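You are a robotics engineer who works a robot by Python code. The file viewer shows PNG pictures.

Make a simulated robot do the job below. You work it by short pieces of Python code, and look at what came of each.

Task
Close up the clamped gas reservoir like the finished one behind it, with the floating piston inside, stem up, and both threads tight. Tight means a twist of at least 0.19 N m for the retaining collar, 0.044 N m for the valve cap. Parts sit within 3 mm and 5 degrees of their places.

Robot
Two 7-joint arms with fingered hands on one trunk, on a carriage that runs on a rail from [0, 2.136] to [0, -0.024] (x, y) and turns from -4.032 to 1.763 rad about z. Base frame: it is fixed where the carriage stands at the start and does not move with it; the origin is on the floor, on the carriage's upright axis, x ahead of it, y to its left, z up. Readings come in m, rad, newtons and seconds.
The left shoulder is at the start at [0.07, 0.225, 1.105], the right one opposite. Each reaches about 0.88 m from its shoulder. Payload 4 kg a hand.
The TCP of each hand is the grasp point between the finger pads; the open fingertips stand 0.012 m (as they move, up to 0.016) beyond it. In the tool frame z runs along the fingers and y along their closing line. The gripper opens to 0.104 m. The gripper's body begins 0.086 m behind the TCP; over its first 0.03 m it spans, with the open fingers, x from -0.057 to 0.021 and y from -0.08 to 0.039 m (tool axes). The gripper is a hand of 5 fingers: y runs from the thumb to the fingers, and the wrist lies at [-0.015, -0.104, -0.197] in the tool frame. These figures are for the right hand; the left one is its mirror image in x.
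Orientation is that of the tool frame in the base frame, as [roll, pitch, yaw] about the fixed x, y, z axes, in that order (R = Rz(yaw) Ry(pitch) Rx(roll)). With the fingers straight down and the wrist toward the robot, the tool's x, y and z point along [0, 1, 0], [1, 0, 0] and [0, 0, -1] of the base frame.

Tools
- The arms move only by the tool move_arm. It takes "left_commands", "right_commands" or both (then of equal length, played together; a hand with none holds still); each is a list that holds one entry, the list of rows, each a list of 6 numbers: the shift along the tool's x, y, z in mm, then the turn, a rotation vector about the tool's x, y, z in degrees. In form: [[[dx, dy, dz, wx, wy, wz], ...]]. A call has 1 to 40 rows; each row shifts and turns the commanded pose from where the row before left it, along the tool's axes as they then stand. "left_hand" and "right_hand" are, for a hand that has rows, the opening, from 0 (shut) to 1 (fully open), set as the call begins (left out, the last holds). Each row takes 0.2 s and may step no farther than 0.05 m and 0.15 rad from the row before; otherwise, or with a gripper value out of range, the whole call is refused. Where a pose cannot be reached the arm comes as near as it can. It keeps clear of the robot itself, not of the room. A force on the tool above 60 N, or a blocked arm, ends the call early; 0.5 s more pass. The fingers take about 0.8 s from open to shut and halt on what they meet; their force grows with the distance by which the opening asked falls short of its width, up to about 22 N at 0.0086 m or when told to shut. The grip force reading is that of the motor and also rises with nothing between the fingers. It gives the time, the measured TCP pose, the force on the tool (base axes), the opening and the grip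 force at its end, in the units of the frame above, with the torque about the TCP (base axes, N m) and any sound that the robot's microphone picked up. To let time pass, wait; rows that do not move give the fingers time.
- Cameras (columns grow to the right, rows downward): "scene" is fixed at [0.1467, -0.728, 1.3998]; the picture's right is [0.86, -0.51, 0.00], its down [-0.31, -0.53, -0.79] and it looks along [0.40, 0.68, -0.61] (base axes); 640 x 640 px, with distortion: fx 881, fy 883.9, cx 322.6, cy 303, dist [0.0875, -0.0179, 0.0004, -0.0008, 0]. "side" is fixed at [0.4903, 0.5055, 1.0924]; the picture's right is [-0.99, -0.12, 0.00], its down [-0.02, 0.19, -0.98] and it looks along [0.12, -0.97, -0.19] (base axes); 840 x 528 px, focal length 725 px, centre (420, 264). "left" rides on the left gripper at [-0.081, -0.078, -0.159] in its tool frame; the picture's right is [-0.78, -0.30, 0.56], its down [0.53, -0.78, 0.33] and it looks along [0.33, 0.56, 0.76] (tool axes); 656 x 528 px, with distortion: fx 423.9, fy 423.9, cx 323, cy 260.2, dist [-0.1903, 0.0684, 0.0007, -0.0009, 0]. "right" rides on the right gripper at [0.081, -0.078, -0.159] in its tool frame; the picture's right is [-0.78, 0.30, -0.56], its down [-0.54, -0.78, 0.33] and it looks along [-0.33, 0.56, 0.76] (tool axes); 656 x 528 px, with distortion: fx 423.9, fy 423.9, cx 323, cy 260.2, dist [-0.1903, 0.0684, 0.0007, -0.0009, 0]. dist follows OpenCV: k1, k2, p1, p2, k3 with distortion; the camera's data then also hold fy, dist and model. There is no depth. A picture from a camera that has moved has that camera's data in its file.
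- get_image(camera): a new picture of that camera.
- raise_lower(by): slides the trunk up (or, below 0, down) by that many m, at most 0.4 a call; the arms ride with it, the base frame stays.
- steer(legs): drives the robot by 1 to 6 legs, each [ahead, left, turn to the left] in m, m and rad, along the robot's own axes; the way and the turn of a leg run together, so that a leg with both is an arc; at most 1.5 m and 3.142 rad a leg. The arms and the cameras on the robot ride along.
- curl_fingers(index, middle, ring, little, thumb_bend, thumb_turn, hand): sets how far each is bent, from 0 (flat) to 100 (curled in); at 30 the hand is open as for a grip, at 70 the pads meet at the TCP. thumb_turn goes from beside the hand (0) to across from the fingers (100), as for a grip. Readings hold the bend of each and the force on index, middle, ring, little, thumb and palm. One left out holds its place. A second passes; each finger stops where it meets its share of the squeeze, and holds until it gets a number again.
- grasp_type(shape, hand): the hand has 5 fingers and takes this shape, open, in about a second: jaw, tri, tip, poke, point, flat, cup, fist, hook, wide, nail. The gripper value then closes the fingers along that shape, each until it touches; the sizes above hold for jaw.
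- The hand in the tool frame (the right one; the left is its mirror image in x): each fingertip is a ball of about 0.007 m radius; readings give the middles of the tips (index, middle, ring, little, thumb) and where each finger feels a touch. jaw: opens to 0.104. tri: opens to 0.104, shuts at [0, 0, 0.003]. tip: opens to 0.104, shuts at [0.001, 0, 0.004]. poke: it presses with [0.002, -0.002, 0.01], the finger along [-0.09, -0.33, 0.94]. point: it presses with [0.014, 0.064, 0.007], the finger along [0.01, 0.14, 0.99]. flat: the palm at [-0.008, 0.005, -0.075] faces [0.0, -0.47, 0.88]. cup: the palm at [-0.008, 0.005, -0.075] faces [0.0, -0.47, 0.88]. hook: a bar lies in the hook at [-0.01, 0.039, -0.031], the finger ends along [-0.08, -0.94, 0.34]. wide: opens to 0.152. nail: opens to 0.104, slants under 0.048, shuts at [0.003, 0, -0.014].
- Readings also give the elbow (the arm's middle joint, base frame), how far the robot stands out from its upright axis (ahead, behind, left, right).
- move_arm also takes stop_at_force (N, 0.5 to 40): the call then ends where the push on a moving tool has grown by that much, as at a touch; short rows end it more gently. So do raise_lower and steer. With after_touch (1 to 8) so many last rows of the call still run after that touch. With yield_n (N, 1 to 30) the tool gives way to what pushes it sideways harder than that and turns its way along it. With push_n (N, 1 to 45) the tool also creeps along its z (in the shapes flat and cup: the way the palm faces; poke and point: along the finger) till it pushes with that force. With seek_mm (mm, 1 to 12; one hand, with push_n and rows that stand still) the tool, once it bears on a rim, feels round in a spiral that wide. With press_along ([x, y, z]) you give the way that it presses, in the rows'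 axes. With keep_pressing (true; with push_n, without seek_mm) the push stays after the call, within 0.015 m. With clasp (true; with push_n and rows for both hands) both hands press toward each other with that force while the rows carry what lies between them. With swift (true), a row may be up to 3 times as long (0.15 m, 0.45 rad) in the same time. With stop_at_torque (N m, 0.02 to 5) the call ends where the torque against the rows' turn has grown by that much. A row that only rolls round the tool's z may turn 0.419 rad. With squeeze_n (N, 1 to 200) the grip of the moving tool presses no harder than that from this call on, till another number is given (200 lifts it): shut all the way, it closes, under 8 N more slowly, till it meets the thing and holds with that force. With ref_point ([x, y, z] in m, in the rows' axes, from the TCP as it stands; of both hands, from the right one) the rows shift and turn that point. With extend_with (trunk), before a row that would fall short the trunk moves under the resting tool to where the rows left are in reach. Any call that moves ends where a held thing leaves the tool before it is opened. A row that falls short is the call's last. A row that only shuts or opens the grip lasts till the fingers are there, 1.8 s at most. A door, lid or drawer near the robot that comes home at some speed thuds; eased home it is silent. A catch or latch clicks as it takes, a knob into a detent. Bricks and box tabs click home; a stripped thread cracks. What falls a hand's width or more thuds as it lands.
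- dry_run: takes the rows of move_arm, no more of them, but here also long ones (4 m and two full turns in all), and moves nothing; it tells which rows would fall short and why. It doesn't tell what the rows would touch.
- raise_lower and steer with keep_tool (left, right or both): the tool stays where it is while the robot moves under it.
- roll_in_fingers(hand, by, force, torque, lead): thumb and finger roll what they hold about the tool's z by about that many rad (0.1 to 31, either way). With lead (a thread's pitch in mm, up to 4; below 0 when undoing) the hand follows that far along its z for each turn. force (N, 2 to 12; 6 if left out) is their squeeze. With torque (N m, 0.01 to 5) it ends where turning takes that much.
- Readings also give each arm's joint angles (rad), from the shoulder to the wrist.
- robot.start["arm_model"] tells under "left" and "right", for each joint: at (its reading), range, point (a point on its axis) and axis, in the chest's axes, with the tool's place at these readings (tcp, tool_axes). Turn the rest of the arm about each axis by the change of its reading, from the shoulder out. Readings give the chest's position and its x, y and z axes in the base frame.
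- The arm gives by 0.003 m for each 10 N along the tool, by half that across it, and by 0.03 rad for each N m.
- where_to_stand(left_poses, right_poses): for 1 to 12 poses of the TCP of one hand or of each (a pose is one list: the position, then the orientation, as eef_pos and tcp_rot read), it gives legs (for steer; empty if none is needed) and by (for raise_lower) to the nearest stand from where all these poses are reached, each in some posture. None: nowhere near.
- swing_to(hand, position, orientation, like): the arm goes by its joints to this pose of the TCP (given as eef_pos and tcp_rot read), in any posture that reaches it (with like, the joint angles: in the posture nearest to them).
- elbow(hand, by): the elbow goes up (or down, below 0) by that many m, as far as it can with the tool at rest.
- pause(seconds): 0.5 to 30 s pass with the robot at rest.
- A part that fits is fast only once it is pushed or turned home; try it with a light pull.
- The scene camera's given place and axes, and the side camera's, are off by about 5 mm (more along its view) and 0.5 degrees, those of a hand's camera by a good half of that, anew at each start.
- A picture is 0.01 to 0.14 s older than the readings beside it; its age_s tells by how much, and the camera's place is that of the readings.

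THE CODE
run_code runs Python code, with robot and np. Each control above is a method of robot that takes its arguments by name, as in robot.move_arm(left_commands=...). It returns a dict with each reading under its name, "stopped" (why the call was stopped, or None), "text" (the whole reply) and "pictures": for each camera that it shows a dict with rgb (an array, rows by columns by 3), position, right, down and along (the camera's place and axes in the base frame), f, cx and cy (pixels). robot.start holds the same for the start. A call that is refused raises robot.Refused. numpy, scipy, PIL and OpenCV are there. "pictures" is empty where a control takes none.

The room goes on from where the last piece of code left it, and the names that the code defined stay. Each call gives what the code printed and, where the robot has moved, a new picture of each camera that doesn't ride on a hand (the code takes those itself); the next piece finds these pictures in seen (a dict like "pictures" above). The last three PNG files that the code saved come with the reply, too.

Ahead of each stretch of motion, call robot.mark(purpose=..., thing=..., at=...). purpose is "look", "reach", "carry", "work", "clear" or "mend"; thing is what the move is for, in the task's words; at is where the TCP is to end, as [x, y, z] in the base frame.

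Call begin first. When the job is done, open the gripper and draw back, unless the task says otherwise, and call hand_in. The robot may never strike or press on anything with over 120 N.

Request:
begin()

```text
The code runs in /workdir/runs/start0.
clock: 0.0
left_eef_pos: [0.5995, -0.0251, 1.0284]
left_tcp_rot: [-3.14, 0.0, 1.57]
left_ft_force: [-1.0, 1.0, 0.3]
left_wrist_torque: [0.03, 0.01, -0.01]
left_opening: 0.1037
left_grasp_force: 0.0
left_shape: jaw
left_bend: [30.0, 30.0, 30.0, 30.0, 30.0, 97.0]
left_finger forces: [0.0, 0.0, 0.1, 0.0, 0.1, 0.0]
left_fingertips: [[-0.006, 0.0585, 0.0032], [0.011, 0.0587, 0.0035], [0.0278, 0.0596, 0.0003], [0.042, 0.0572, -0.0196], [-0.0006, -0.0589, 0.0019]]
left_joint angles: [1.482, 0.162, -1.084, 1.539, 0.813, -1.803, 1.098]
left_elbow: [0.4062, 0.2653, 1.0841]
right_eef_pos: [0.4453, -0.4382, 1.1237]
right_tcp_rot: [3.14, 0.001, 1.57]
right_ft_force: [-0.1, 0.9, 0.1]
right_wrist_torque: [0.06, 0.01, 0.03]
right_opening: 0.1036
right_grasp_force: 0.1
right_shape: jaw
right_bend: [30.0, 30.0, 30.0, 30.0, 30.0, 97.0]
right_finger forces: [0.1, 0.0, 0.1, 0.1, 0.0, 0.0]
right_fingertips: [[0.0062, 0.0578, 0.003], [-0.0113, 0.0593, 0.0037], [-0.0278, 0.0586, 0.0], [-0.0435, 0.057, -0.0193], [0.0001, -0.0593, 0.0019]]
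right_joint angles: [0.349, 2.051, -0.026, 1.908, -1.216, 1.112, -2.82]
right_elbow: [0.0336, -0.526, 1.2583]
trunk travel left (down, up): [-0.6, 0.34]
robot x, y, heading: [0.0002, -0.001, -0.0]
stands out: [0.677, 0.228, 2.356, 0.601]
chest position: [0.0004, 0.0008, 1.1058]
chest axes: [[1.0, 0.0, 0.0], [0.0, 1.0, 0.0], [0.0, 0.0, 1.0]]
at 0 s; pictures: scene, side
```

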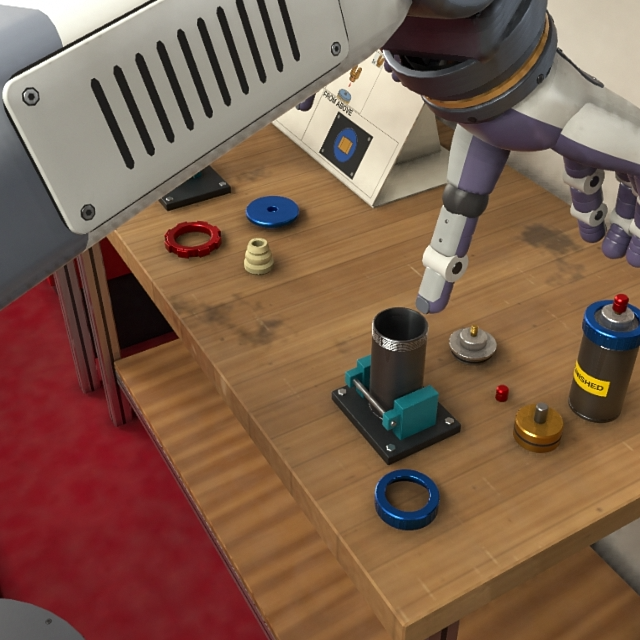

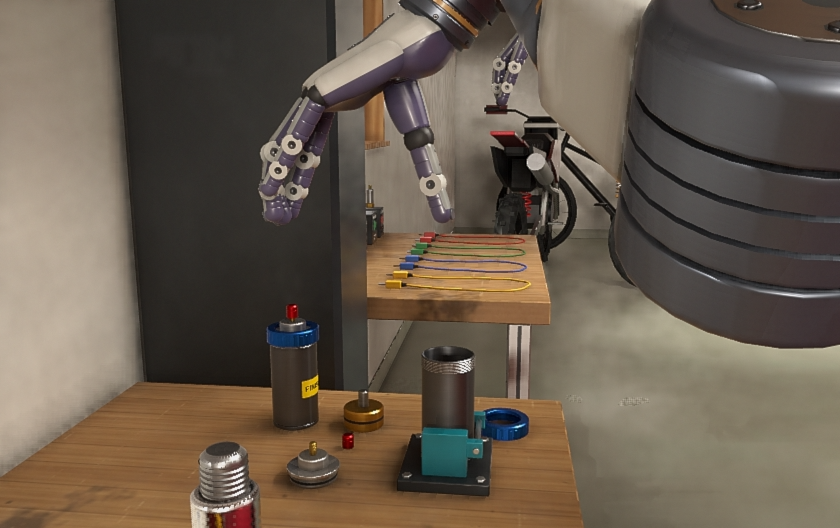

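```python
import numpy as np, cv2
from PIL import Image
print(robot.start.keys())
print(robot.start['arm_model'])
for k,v in robot.start['pictures'].items():
    print(k,{a:(b if a!='rgb' else b.shape) for a,b in v.items()})
P={}
for c in ['scene','side','left','right']:
    r=robot.get_image(camera=c)
    print(type(r), r.keys() if isinstance(r,dict) else None)
    P[c]=r['pictures'][c] if 'pictures' in r else r
    print(c,{a:(b if a!='rgb' else b.shape) for a,b in P[c].items()})
Image.fromarray(P['left']['rgb']).save('l.png')
Image.fromarray(P['right']['rgb']).save('r.png')
def crop(p,x0,y0,x1,y1,s,name):
    im=Image.fromarray(p['rgb']).crop((x0,y0,x1,y1)).resize((int((x1-x0)*s),int((y1-y0)*s)),Image.LANCZOS); im.save(name)
crop(P['scene'],320,280,640,540,4,'c.png')
```

```text
dict_keys(['stopped', 'text', 'clock', 'left_eef_pos', 'left_tcp_rot', 'left_ft_force', 'left_wrist_torque', 'left_opening', 'left_grasp_force', 'left_shape', 'left_bend', 'left_finger forces', 'left_fingertips', 'left_joint angles', 'left_elbow', 'right_eef_pos', 'right_tcp_rot', 'right_ft_force', 'right_wrist_torque', 'right_opening', 'right_grasp_force', 'right_shape', 'right_bend', 'right_finger forces', 'right_fingertips', 'right_joint angles', 'right_elbow', 'trunk travel left (down, up)', 'robot x, y, heading', 'stands out', 'chest position', 'chest axes', 'pictures', 'arm_model'])
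{'left': {'at': [1.48178, 0.16249, -1.08437, 1.53851, 0.81245, -1.8024, 1.09851], 'range': [[-1.15192, 2.96706], [-0.40143, 2.56563], [-2.56563, 2.56563], [0.03491, 2.51327], [-2.86234, 2.86234], [-2.00713, 2.00713], [-3.00197, 3.00197]], 'point': [[0.07, 0.155, 0.0], [0.07, 0.225, 0.0], [0.1702, 0.2415, -0.0089], [0.4078, 0.2625, -0.0208], [0.4495, 0.1776, 0.0233], [0.4964, -0.011, 0.1211], [0.5295, -0.011, 0.0772]], 'axis': [[0.0, -1.0, 0.0], [0.0889, 0.0, 0.996], [-0.9829, -0.1618, 0.0877], [-0.0032, -0.4613, -0.8872], [-0.2156, 0.8667, -0.4498], [-0.7112, -0.455, -0.5359], [-0.6018, -0.0001, 0.7987]], 'slides': [False, False, False, False, False, False, False], 'tcp': [0.6008, -0.026, -0.0761], 'tool_axes': [[-0.0001, 1.0, 0.0], [1.0, 0.0001, 0.0], [0.0, 0.0, -1.0]]}, 'right': {'at': [0.34959, 2.05146, -0.02566, 1.90817, -1.21562, 1.11212, -2.82028], 'range': [[-1.15192, 2.96706], [-0.40143, 2.56563], [-2.56563, 2.56563], [0.03491, 2.51327], [-2.86234, 2.86234], [-2.00713, 2.00713], [-3.00197, 3.00197]], 'point': [[0.07, -0.155, 0.0], [0.07, -0.225, 0.0], [0.0538, -0.3155, 0.0443], [0.0351, -0.5267, 0.1541], [0.1352, -0.5146, 0.1807], [0.3411, -0.4532, 0.2154], [0.3742, -0.4533, 0.1715]], 'axis': [[0.0, -1.0, 0.0], [-0.9395, 0.0, -0.3425], [-0.1583, -0.8867, 0.4343], [-0.2795, 0.4622, 0.8416], [0.946, 0.2823, 0.1592], [-0.251, 0.9489, -0.1913], [0.6027, -0.0014, -0.7979]], 'slides': [False, False, False, False, False, False, False], 'tcp': [0.4458, -0.4385, 0.0182], 'tool_axes': [[0.001, 1.0, -0.001], [1.0, -0.001, 0.0012], [0.0012, -0.001, -1.0]]}}
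scene {'position': array([ 0.1467, -0.728 ,  1.3998]), 'right': array([ 0.863 , -0.5052,  0.    ]), 'down': array([-0.3095, -0.5286, -0.7904]), 'along': array([ 0.3993,  0.6821, -0.6126]), 'f': 881.0, 'cx': 322.6, 'cy': 303.0, 'fy': 883.9, 'dist': array([ 0.0875, -0.0179,  0.0004, -0.0008,  0.    ]), 'model': 'radial', 'age_s': 0.037, 'rgb': (640, 640, 3)}
right {'position': array([ 0.3671, -0.357 ,  1.2815]), 'right': array([ 0.2945, -0.775 ,  0.5592]), 'down': array([-0.7776, -0.5345, -0.3311]), 'along': array([ 0.5555, -0.3373, -0.7601]), 'f': 423.9, 'cx': 323.0, 'cy': 260.2, 'fy': 423.9, 'dist': array([-0.1903,  0.0684,  0.0007, -0.0009,  0.    ]), 'model': 'radial', 'age_s': 0.044, 'rgb': (528, 656, 3)}
left {'position': array([ 0.5228, -0.1071,  1.188 ]), 'right': array([-0.2957, -0.7772, -0.5554]), 'down': array([-0.777 ,  0.5338, -0.3335]), 'along': array([ 0.5557,  0.333 , -0.7618]), 'f': 423.9, 'cx': 323.0, 'cy': 260.2, 'fy': 423.9, 'dist': array([-0.1903,  0.0684,  0.0007, -0.0009,  0.    ]), 'model': 'radial', 'age_s': 0.048, 'rgb': (528, 656, 3)}
side {'position': array([0.4903, 0.5055, 1.0924]), 'right': array([-0.9929, -0.1188,  0.    ]), 'down': array([-0.0227,  0.1896, -0.9816]), 'along': array([ 0.1166, -0.9746, -0.191 ]), 'f': 725.3, 'cx': 420.0, 'cy': 264.0, 'age_s': 0.026, 'rgb': (528, 840, 3)}
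<class 'dict'> dict_keys(['stopped', 'text', 'taken', 'pictures'])
scene {'position': array([ 0.1467, -0.728 ,  1.3998]), 'right': array([ 0.863 , -0.5052,  0.    ]), 'down': array([-0.3095, -0.5286, -0.7904]), 'along': array([ 0.3993,  0.6821, -0.6126]), 'f': 881.0, 'cx': 322.6, 'cy': 303.0, 'fy': 883.9, 'dist': array([ 0.0875, -0.0179,  0.0004, -0.0008,  0.    ]), 'model': 'radial', 'age_s': 0.037, 'rgb': (640, 640, 3)}
<class 'dict'> dict_keys(['stopped', 'text', 'taken', 'pictures'])
side {'position': array([0.4903, 0.5055, 1.0924]), 'right': array([-0.9929, -0.1188,  0.    ]), 'down': array([-0.0227,  0.1896, -0.9816]), 'along': array([ 0.1166, -0.9746, -0.191 ]), 'f': 725.3, 'cx': 420.0, 'cy': 264.0, 'age_s': 0.026, 'rgb': (528, 840, 3)}
<class 'dict'> dict_keys(['stopped', 'text', 'taken', 'pictures'])
left {'position': array([ 0.5228, -0.1071,  1.188 ]), 'right': array([-0.2957, -0.7772, -0.5554]), 'down': array([-0.777 ,  0.5338, -0.3335]), 'along': array([ 0.5557,  0.333 , -0.7618]), 'f': 423.9, 'cx': 323.0, 'cy': 260.2, 'fy': 423.9, 'dist': array([-0.1903,  0.0684,  0.0007, -0.0009,  0.    ]), 'model': 'radial', 'age_s': 0.048, 'rgb': (528, 656, 3)}
<class 'dict'> dict_keys(['stopped', 'text', 'taken', 'pictures'])
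right {'position': array([ 0.3671, -0.357 ,  1.2815]), 'right': array([ 0.2945, -0.775 ,  0.5592]), 'down': array([-0.7776, -0.5345, -0.3311]), 'along': array([ 0.5555, -0.3373, -0.7601]), 'f': 423.9, 'cx': 323.0, 'cy': 260.2, 'fy': 423.9, 'dist': array([-0.1903,  0.0684,  0.0007, -0.0009,  0.    ]), 'model': 'radial', 'age_s': 0.044, 'rgb': (528, 656, 3)}
at 0 s; pictures: l.png, r.png, c.png
```

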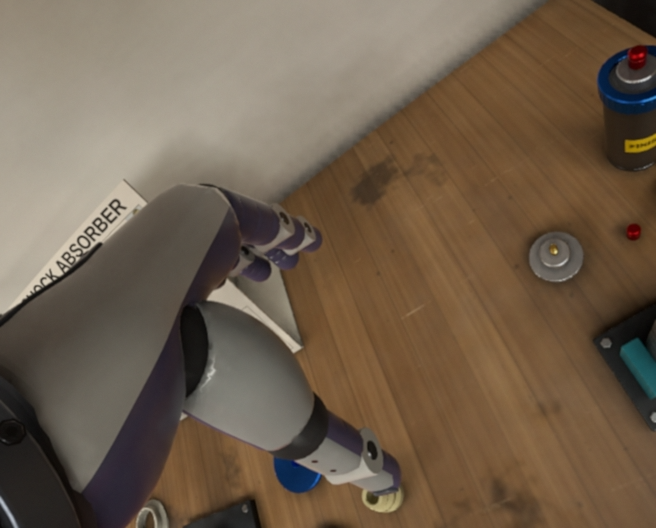

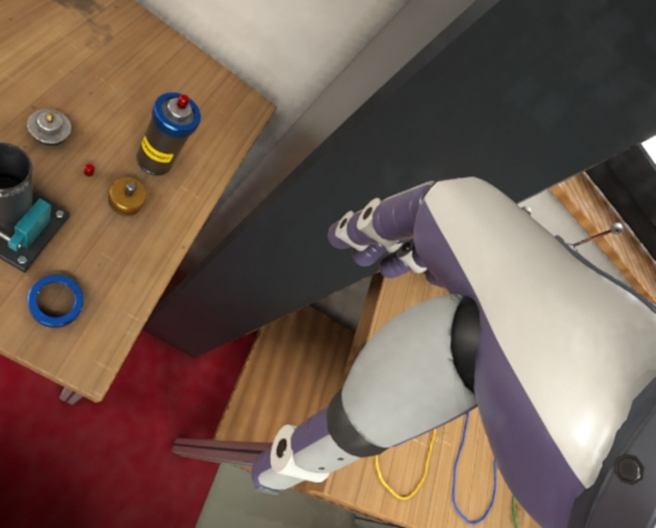

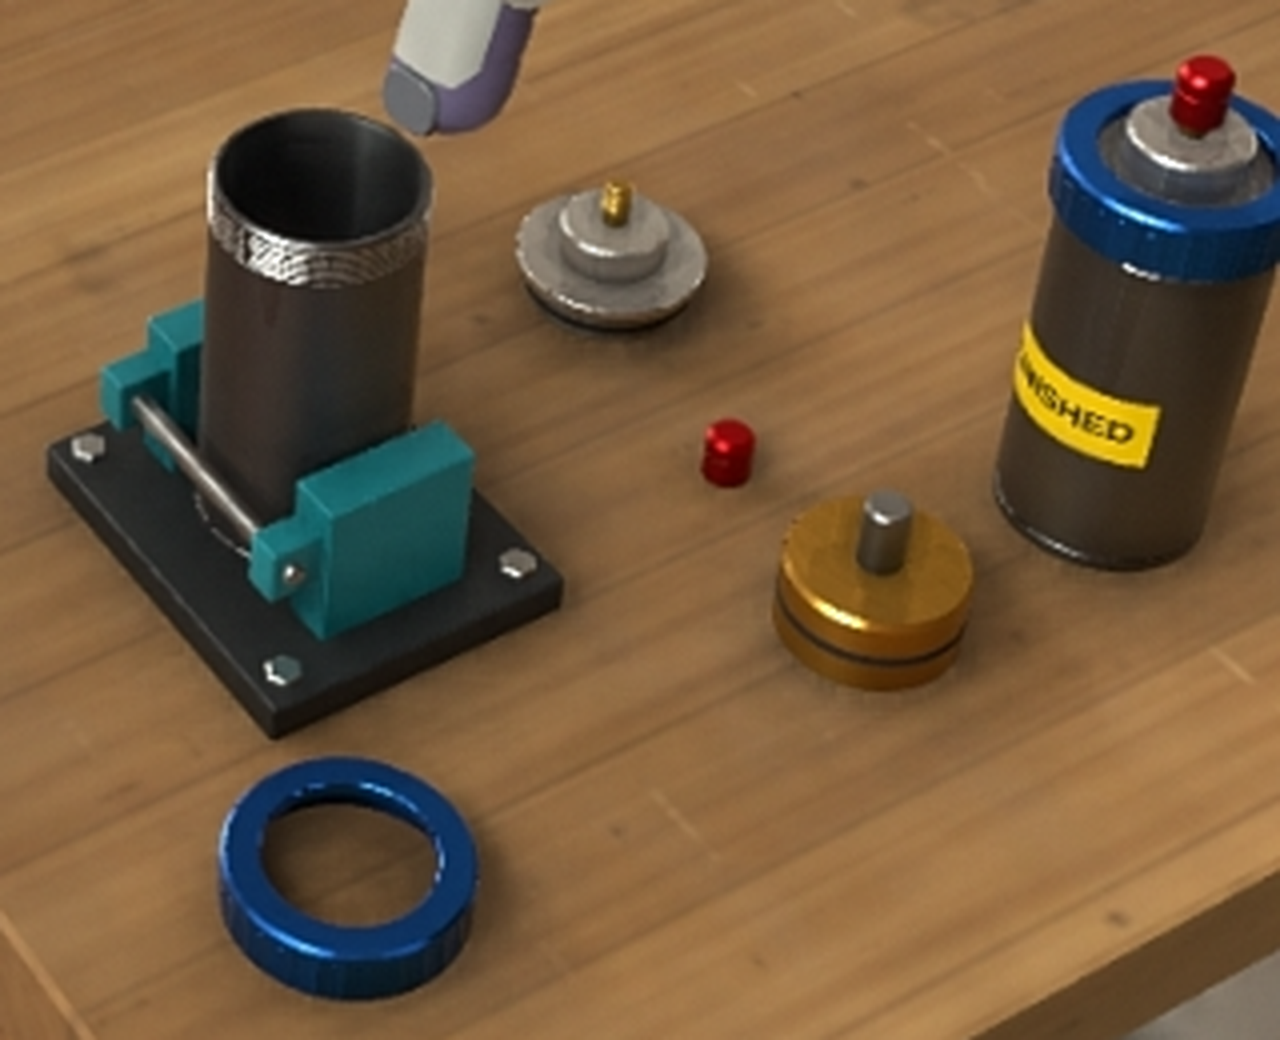

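```python
def avg(c,n=8):
    ps=[robot.get_image(camera=c)['pictures'][c] for i in range(n)]
    p=dict(ps[0]); p['rgb']=np.mean([q['rgb'].astype(float) for q in ps],0).round().astype(np.uint8); return p
for c in P: P[c]=avg(c)
P0=dict(P)
crop(P['side'],250,290,550,510,4.5,'a.png')
crop(P['right'],0,80,220,340,5,'b.png')
crop(P['left'],500,30,656,440,3,'c.png')
```

```text
at 0 s; pictures: a.png, b.png, c.png
```

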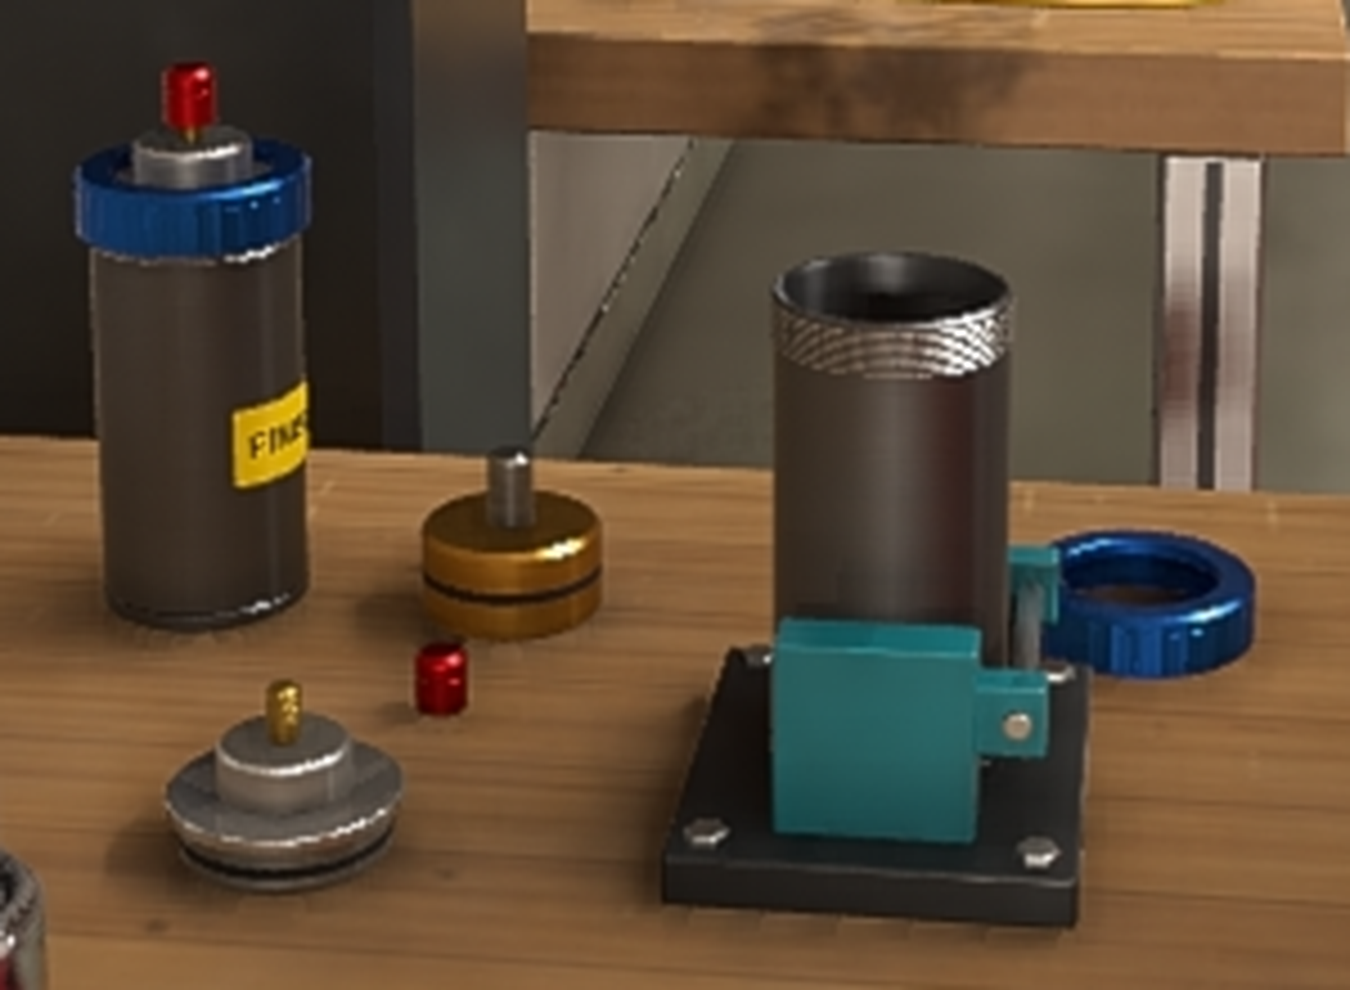

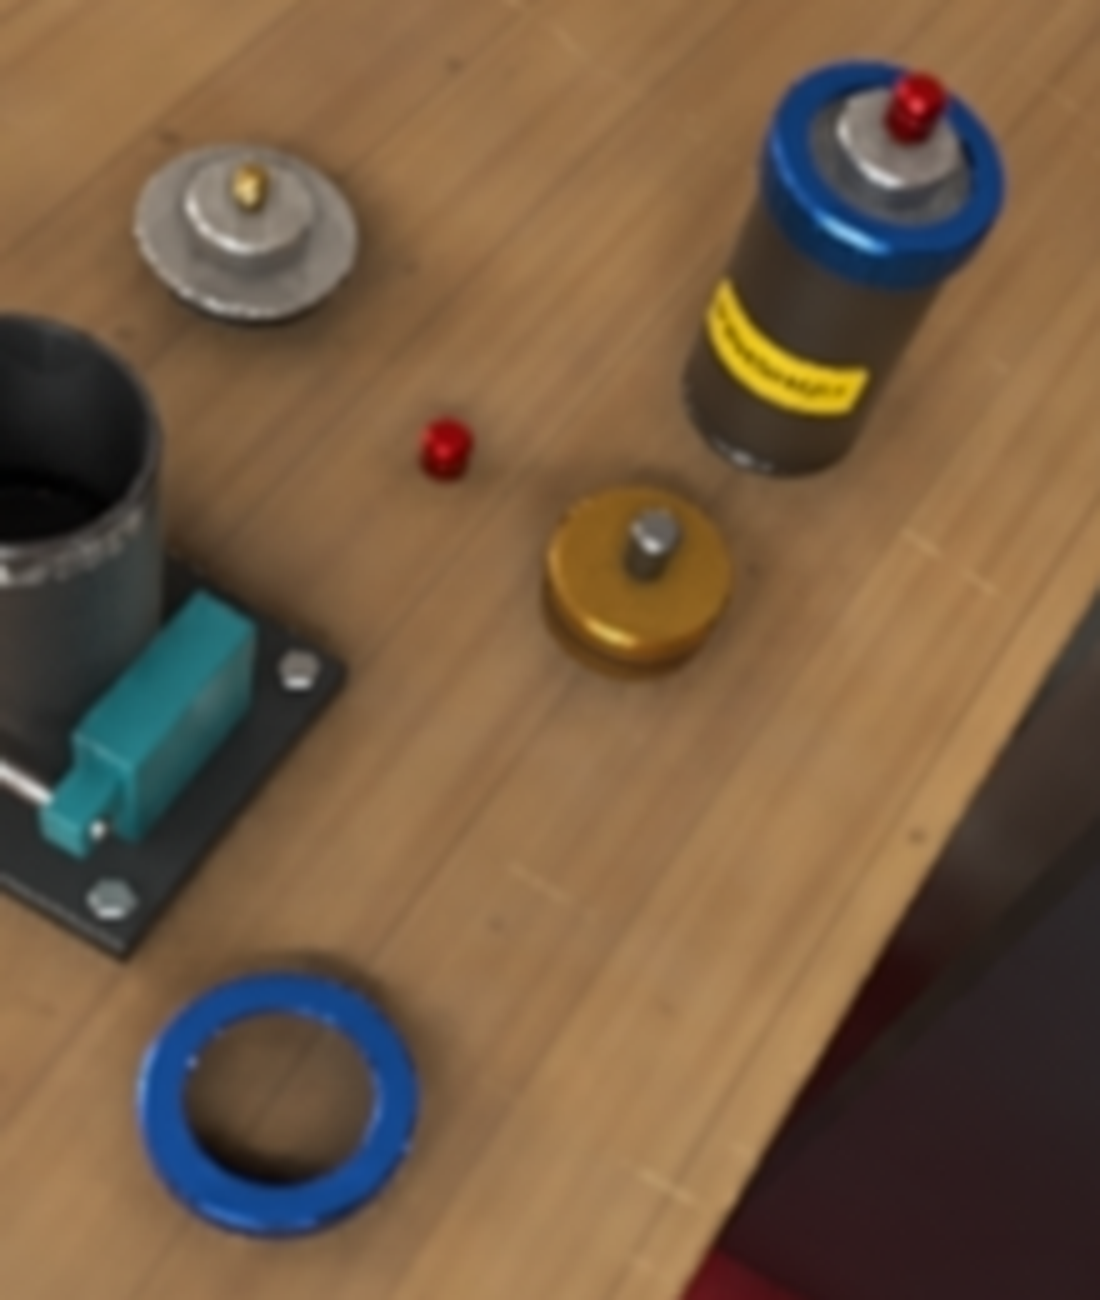

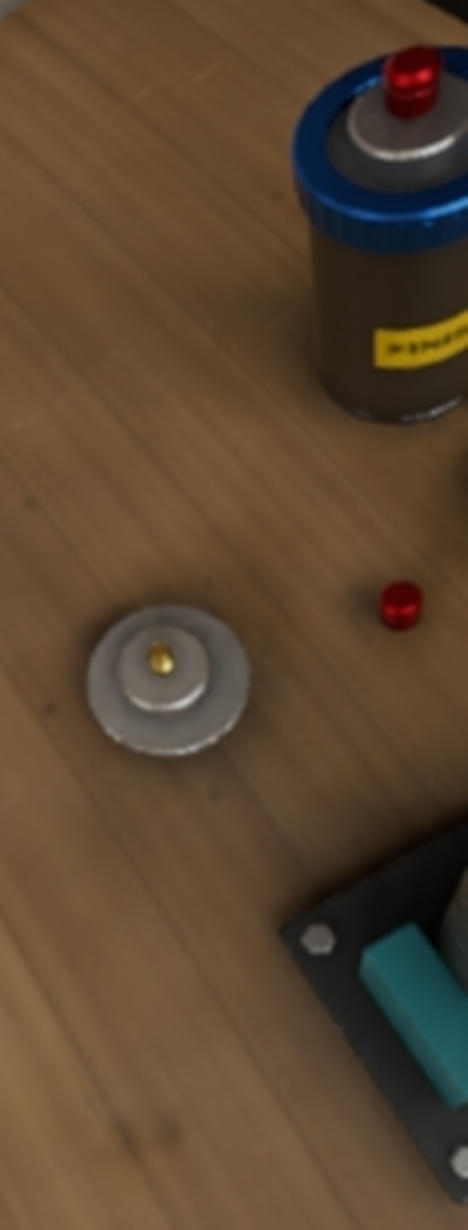

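```python
from scipy.spatial.transform import Rotation as Rot
from scipy.optimize import least_squares
def camRt(p,d=None):
    R=np.array([p['right'],p['down'],p['along']],float)
    U,S,Vt=np.linalg.svd(R); R=U@Vt
    c=np.array(p['position'],float)
    if d is not None:
        c=c+R.T@d[:3]; R=Rot.from_rotvec(d[3:]).as_matrix()@R
    return R,c
def proj(p,X,d=None):
    R,c=camRt(p,d); X=np.atleast_2d(X); Y=(X-c)@R.T
    x=Y[:,0]/Y[:,2]; y=Y[:,1]/Y[:,2]
    k=p.get('dist',np.zeros(5)); r2=x*x+y*y; g=1+k[0]*r2+k[1]*r2**2+k[4]*r2**3
    xd=x*g+2*k[2]*x*y+k[3]*(r2+2*x*x); yd=y*g+k[2]*(r2+2*y*y)+2*k[3]*x*y
    return np.c_[p['f']*xd+p['cx'],p.get('fy',p['f'])*yd+p['cy']]
def ray(p,uv,d=None):
    R,c=camRt(p,d)
    K=np.array([[p['f'],0,p['cx']],[0,p.get('fy',p['f']),p['cy']],[0,0,1]])
    n=cv2.undistortPointsIter(np.array(uv,float).reshape(-1,1,2),K,np.array(p.get('dist',np.zeros(5))),None,None,(3,50,1e-9)).reshape(2)
    v=R.T@np.r_[n,1]; return c,v/np.linalg.norm(v)
def onz(p,uv,z,d=None):
    c,v=ray(p,uv,d); return c+v*(z-c[2])/v[2]
cr={'scene':(320,280,4),'side':(250,290,4.5),'right':(0,80,5),'left':(500,30,3)}
obs={'scene':dict(tube=(321,180),est=(617,188),vc=(729,436),ps=(886,506),fin=(1205,73),col=(349,858),bmp=(88,445),bmm=(282,667),bpm=(517,562)),
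'side':dict(tube=(892,290),est=(285,685),vc=(441,650),ps=(509,455),fin=(189,68),col=(1150,570),bpp=(706,827),bmp=(1038,848),bmm=(1055,668),bpm=(755,653)),
'right':dict(est=(251,177),vc=(447,440),ps=(654,528),fin=(918,95),col=(277,1103),bpm=(298,668),bmm=(111,899)),
'left':dict(est=(160,653),vc=(402,598),fin=(414,64),bpp=(318,939))}
O={c:{k:np.array([cr[c][0]+v[0]/cr[c][2]-0.5,cr[c][1]+v[1]/cr[c][2]-0.5]) for k,v in obs[c].items()} for c in obs}
names=sorted({k for c in O for k in O[c]}); cams=list(O)
def tri(rs):
    A=sum(np.eye(3)-np.outer(v,v) for c,v in rs); b=sum((np.eye(3)-np.outer(v,v))@c for c,v in rs); return np.linalg.solve(A,b)
X0=np.array([tri([ray(P0[c],O[c][k]) for c in cams if k in O[c]]) for k in names])
sig={'scene':[.003,.003,.005,.005,.005,.005],'side':[.003,.003,.005,.005,.005,.005],'right':[.002]*3+[.003]*3,'left':[.002]*3+[.003]*3}
def res(x):
    D=x[:24].reshape(4,6); X=x[24:].reshape(-1,3); r=[]
    for i,c in enumerate(cams):
        for k in O[c]: r+=list((proj(P0[c],X[names.index(k)],D[i])[0]-O[c][k])/0.5)
        r+=list(D[i]/sig[c])
    return np.array(r)
s=least_squares(res,np.r_[np.zeros(24),X0.ravel()],x_scale=0.001)
D={c:s.x[6*i:6*i+6] for i,c in enumerate(cams)}; X=s.x[24:].reshape(-1,3)
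np.set_printoptions(precision=4,suppress=True,linewidth=150)
for k,a,b in zip(names,X0,X): print(k,a,b)
print(D, s.cost)
C=np.linalg.inv(s.jac.T@s.jac); print(np.sqrt(np.diag(C))[24:].reshape(-1,3))
```

```text
bmm [ 0.5101 -0.2396  0.7539] [ 0.5123 -0.2393  0.7543]
bmp [ 0.5093 -0.1491  0.7535] [ 0.5124 -0.1471  0.7546]
bpm [ 0.5828 -0.2393  0.7537] [ 0.5852 -0.239   0.7539]
bpp [ 0.583  -0.15    0.7538] [ 0.5842 -0.1479  0.7545]
col [ 0.4884 -0.2975  0.756 ] [ 0.4908 -0.2974  0.7562]
est [ 0.678  -0.1562  0.7788] [ 0.6799 -0.1554  0.7788]
fin [ 0.7359 -0.2884  0.8849] [ 0.7386 -0.288   0.884 ]
ps [ 0.6543 -0.2908  0.7824] [ 0.657  -0.2907  0.7821]
tube [ 0.5453 -0.196   0.8624] [ 0.5486 -0.1935  0.8629]
vc [ 0.6596 -0.2311  0.7546] [ 0.6616 -0.2303  0.7544]
{'scene': array([-0.0008, -0.002 , -0.0017, -0.0016, -0.003 , -0.0016]), 'side': array([0.0007, 0.0006, 0.0035, 0.0006, 0.005 , 0.0015]), 'right': array([ 0.0012,  0.0004, -0.0001,  0.    , -0.0004, -0.0005]), 'left': array([-0.0004,  0.0007,  0.0014,  0.0001,  0.0013, -0.0011])} 7.040518706681645
[[0.0017 0.0017 0.0028]
 [0.0016 0.0018 0.0027]
 [0.0018 0.0017 0.0028]
 [0.0017 0.0017 0.0027]
 [0.0016 0.0017 0.0029]
 [0.002  0.0017 0.0027]
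 [0.0022 0.0017 0.0023]
 [0.002  0.0017 0.0028]
 [0.0016 0.0017 0.0023]
 [0.002  0.0017 0.0028]]
at 0 s; pictures: none, as the robot has not moved
```

```python
def circ(c,r,n=90):
    t=np.linspace(0,2*np.pi,n); return np.c_[c[0]+r*np.cos(t),c[1]+r*np.sin(t),np.full(n,c[2])]
def overlay(p,d,curves,box,s,name,pts=None,gain=1.0):
    x0,y0,x1,y1=box
    im=np.array(Image.fromarray(p['rgb']).crop(box).resize((int((x1-x0)*s),int((y1-y0)*s)),Image.BICUBIC))
    im=np.clip(255*(im/255.)**(1/gain),0,255).astype(np.uint8).copy()
    for cv in curves:
        uv=(proj(p,cv,d)-[x0,y0]+0.5)*s-0.5
        for q in uv: cv2.circle(im,(int(round(q[0])),int(round(q[1]))),1,(0,255,0),-1)
    if pts is not None:
        for q in (proj(p,pts,d)-[x0,y0]+0.5)*s-0.5: cv2.drawMarker(im,(int(round(q[0])),int(round(q[1]))),(255,0,255),cv2.MARKER_CROSS,10,1)
    if name: Image.fromarray(im).save(name)
    return im
ZT=0.740
M={'tube':((0.5486,-0.1935),[(0.0265,0.8629),(0.0245,0.8629),(0.0265,0.752)]),
'pis':((0.657,-0.2907),[(0.024,ZT),(0.024,ZT+0.022),(0.006,ZT+0.022),(0.006,ZT+0.042)]),
'end':((0.6799,-0.1554),[(0.024,ZT),(0.0265,ZT+0.011),(0.0265,ZT+0.014),(0.015,ZT+0.014),(0.015,ZT+0.026),(0.0038,ZT+0.039)]),
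'vc':((0.6616,-0.2303),[(0.0064,ZT),(0.0064,ZT+0.015)]),
'col':((0.4908,-0.2974),[(0.031,ZT),(0.031,ZT+0.016),(0.021,ZT+0.016)]),
'fin':((0.7386,-0.288),[(0.0265,ZT),(0.031,0.842),(0.031,0.858),(0.015,0.866),(0.0064,0.884)])}
def curves(M): return [circ((*c,z),r,int(20+r*2500)) for c,L in M.values() for r,z in L]
overlay(P0['scene'],D['scene'],curves(M),(350,280,640,540),4.5,'a.png')
overlay(P0['side'],D['side'],curves(M),(250,290,550,510),4.5,'b.png')
overlay(P0['right'],D['right'],curves(M),(0,80,220,340),5,'c.png');
```

```text
at 0 s; pictures: a.png, b.png, c.png
```

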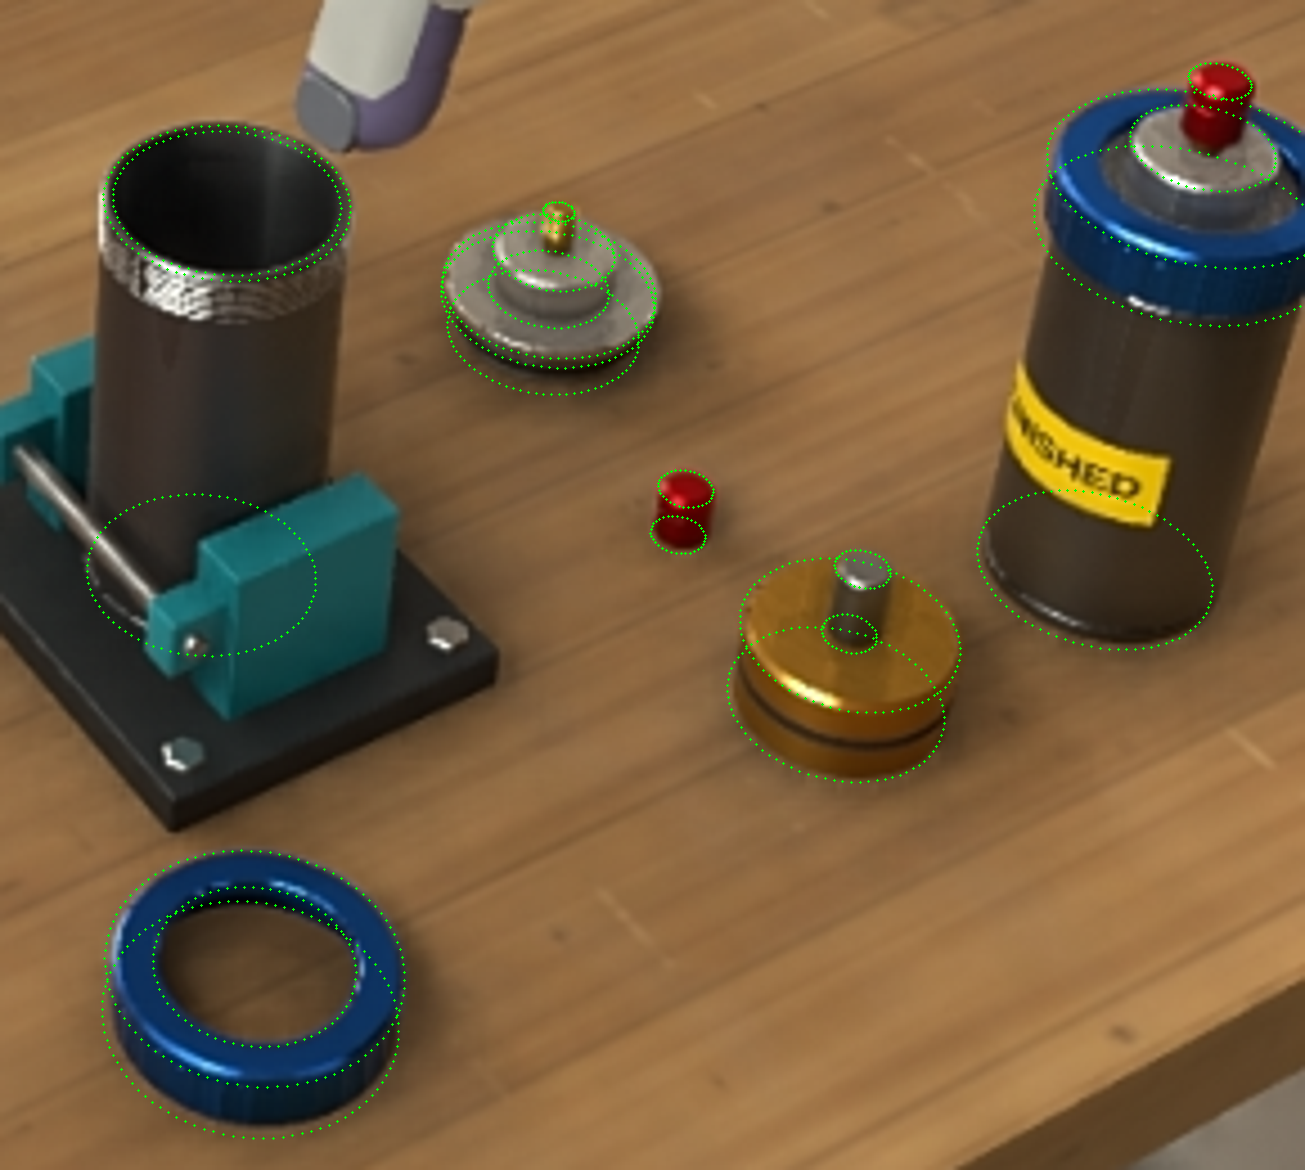

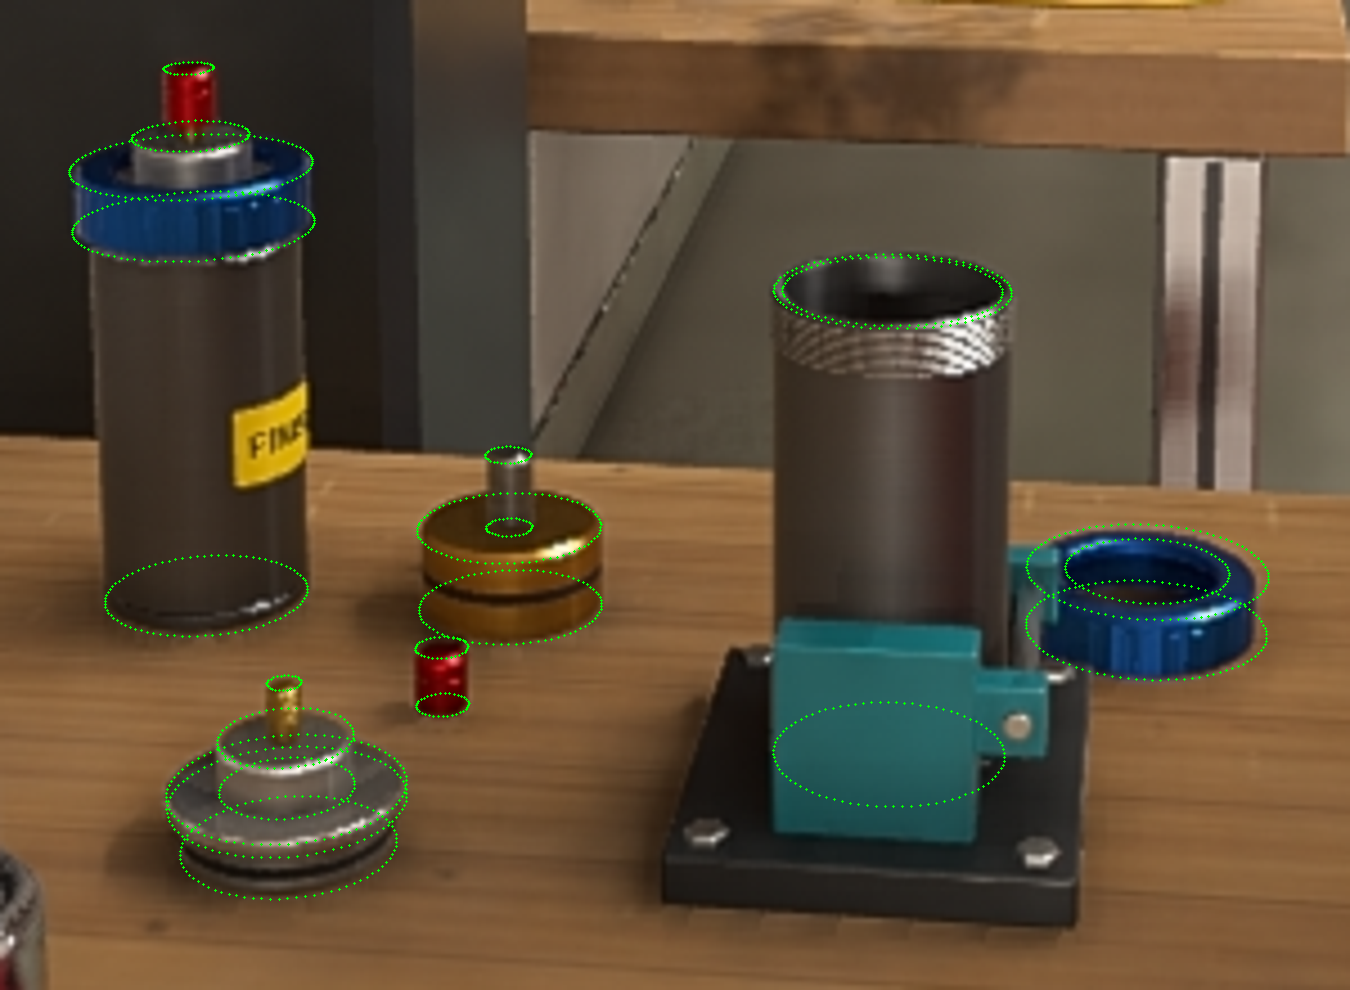

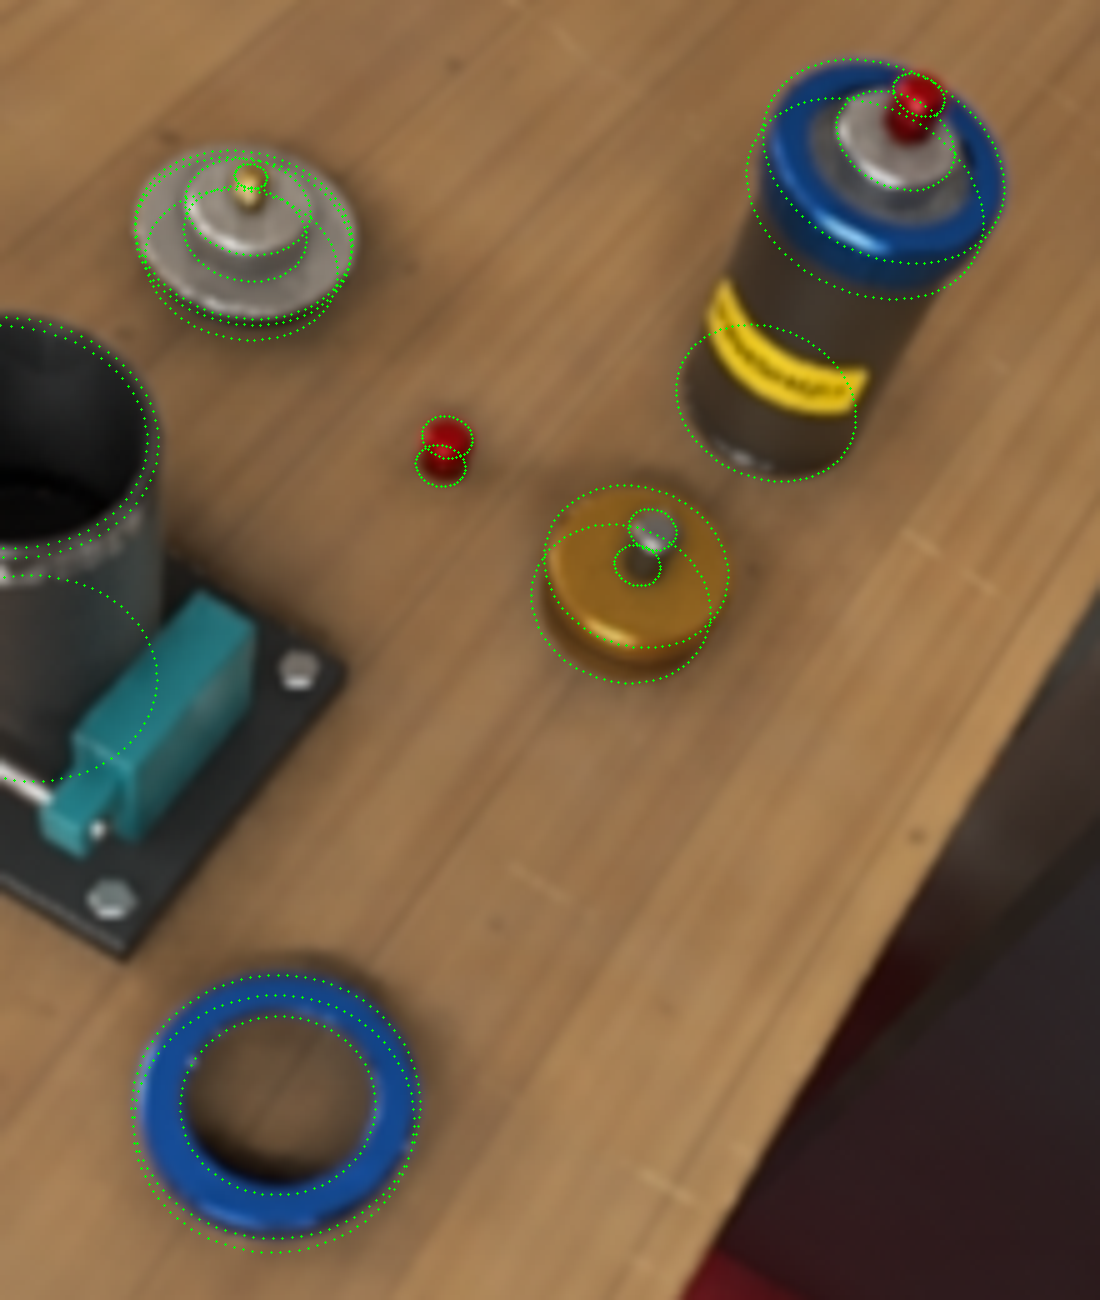

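```python
cv=[circ((0.5486,-0.1935,z),0.0245,60) for z in (0.863,0.80)]
a=overlay(P0['right'],D['right'],cv,(0,130,60,220),10,None,gain=2.2)
b=overlay(P0['right'],D['right'],[],(0,130,60,220),10,None,gain=2.2)
Image.fromarray(np.hstack([a,b])).save('a.png')
a=overlay(P0['scene'],D['scene'],[],(360,295,440,375),10,'b.png',gain=2)
a=overlay(P0['side'],D['side'],[],(260,295,330,365),10,None,gain=1.3)
b=overlay(P0['side'],D['side'],[],(282,425,362,495),10,None,gain=1.3)
Image.fromarray(np.hstack([a,b])).save('c.png')
```

```text
at 0 s; pictures: a.png, b.png, c.png
```

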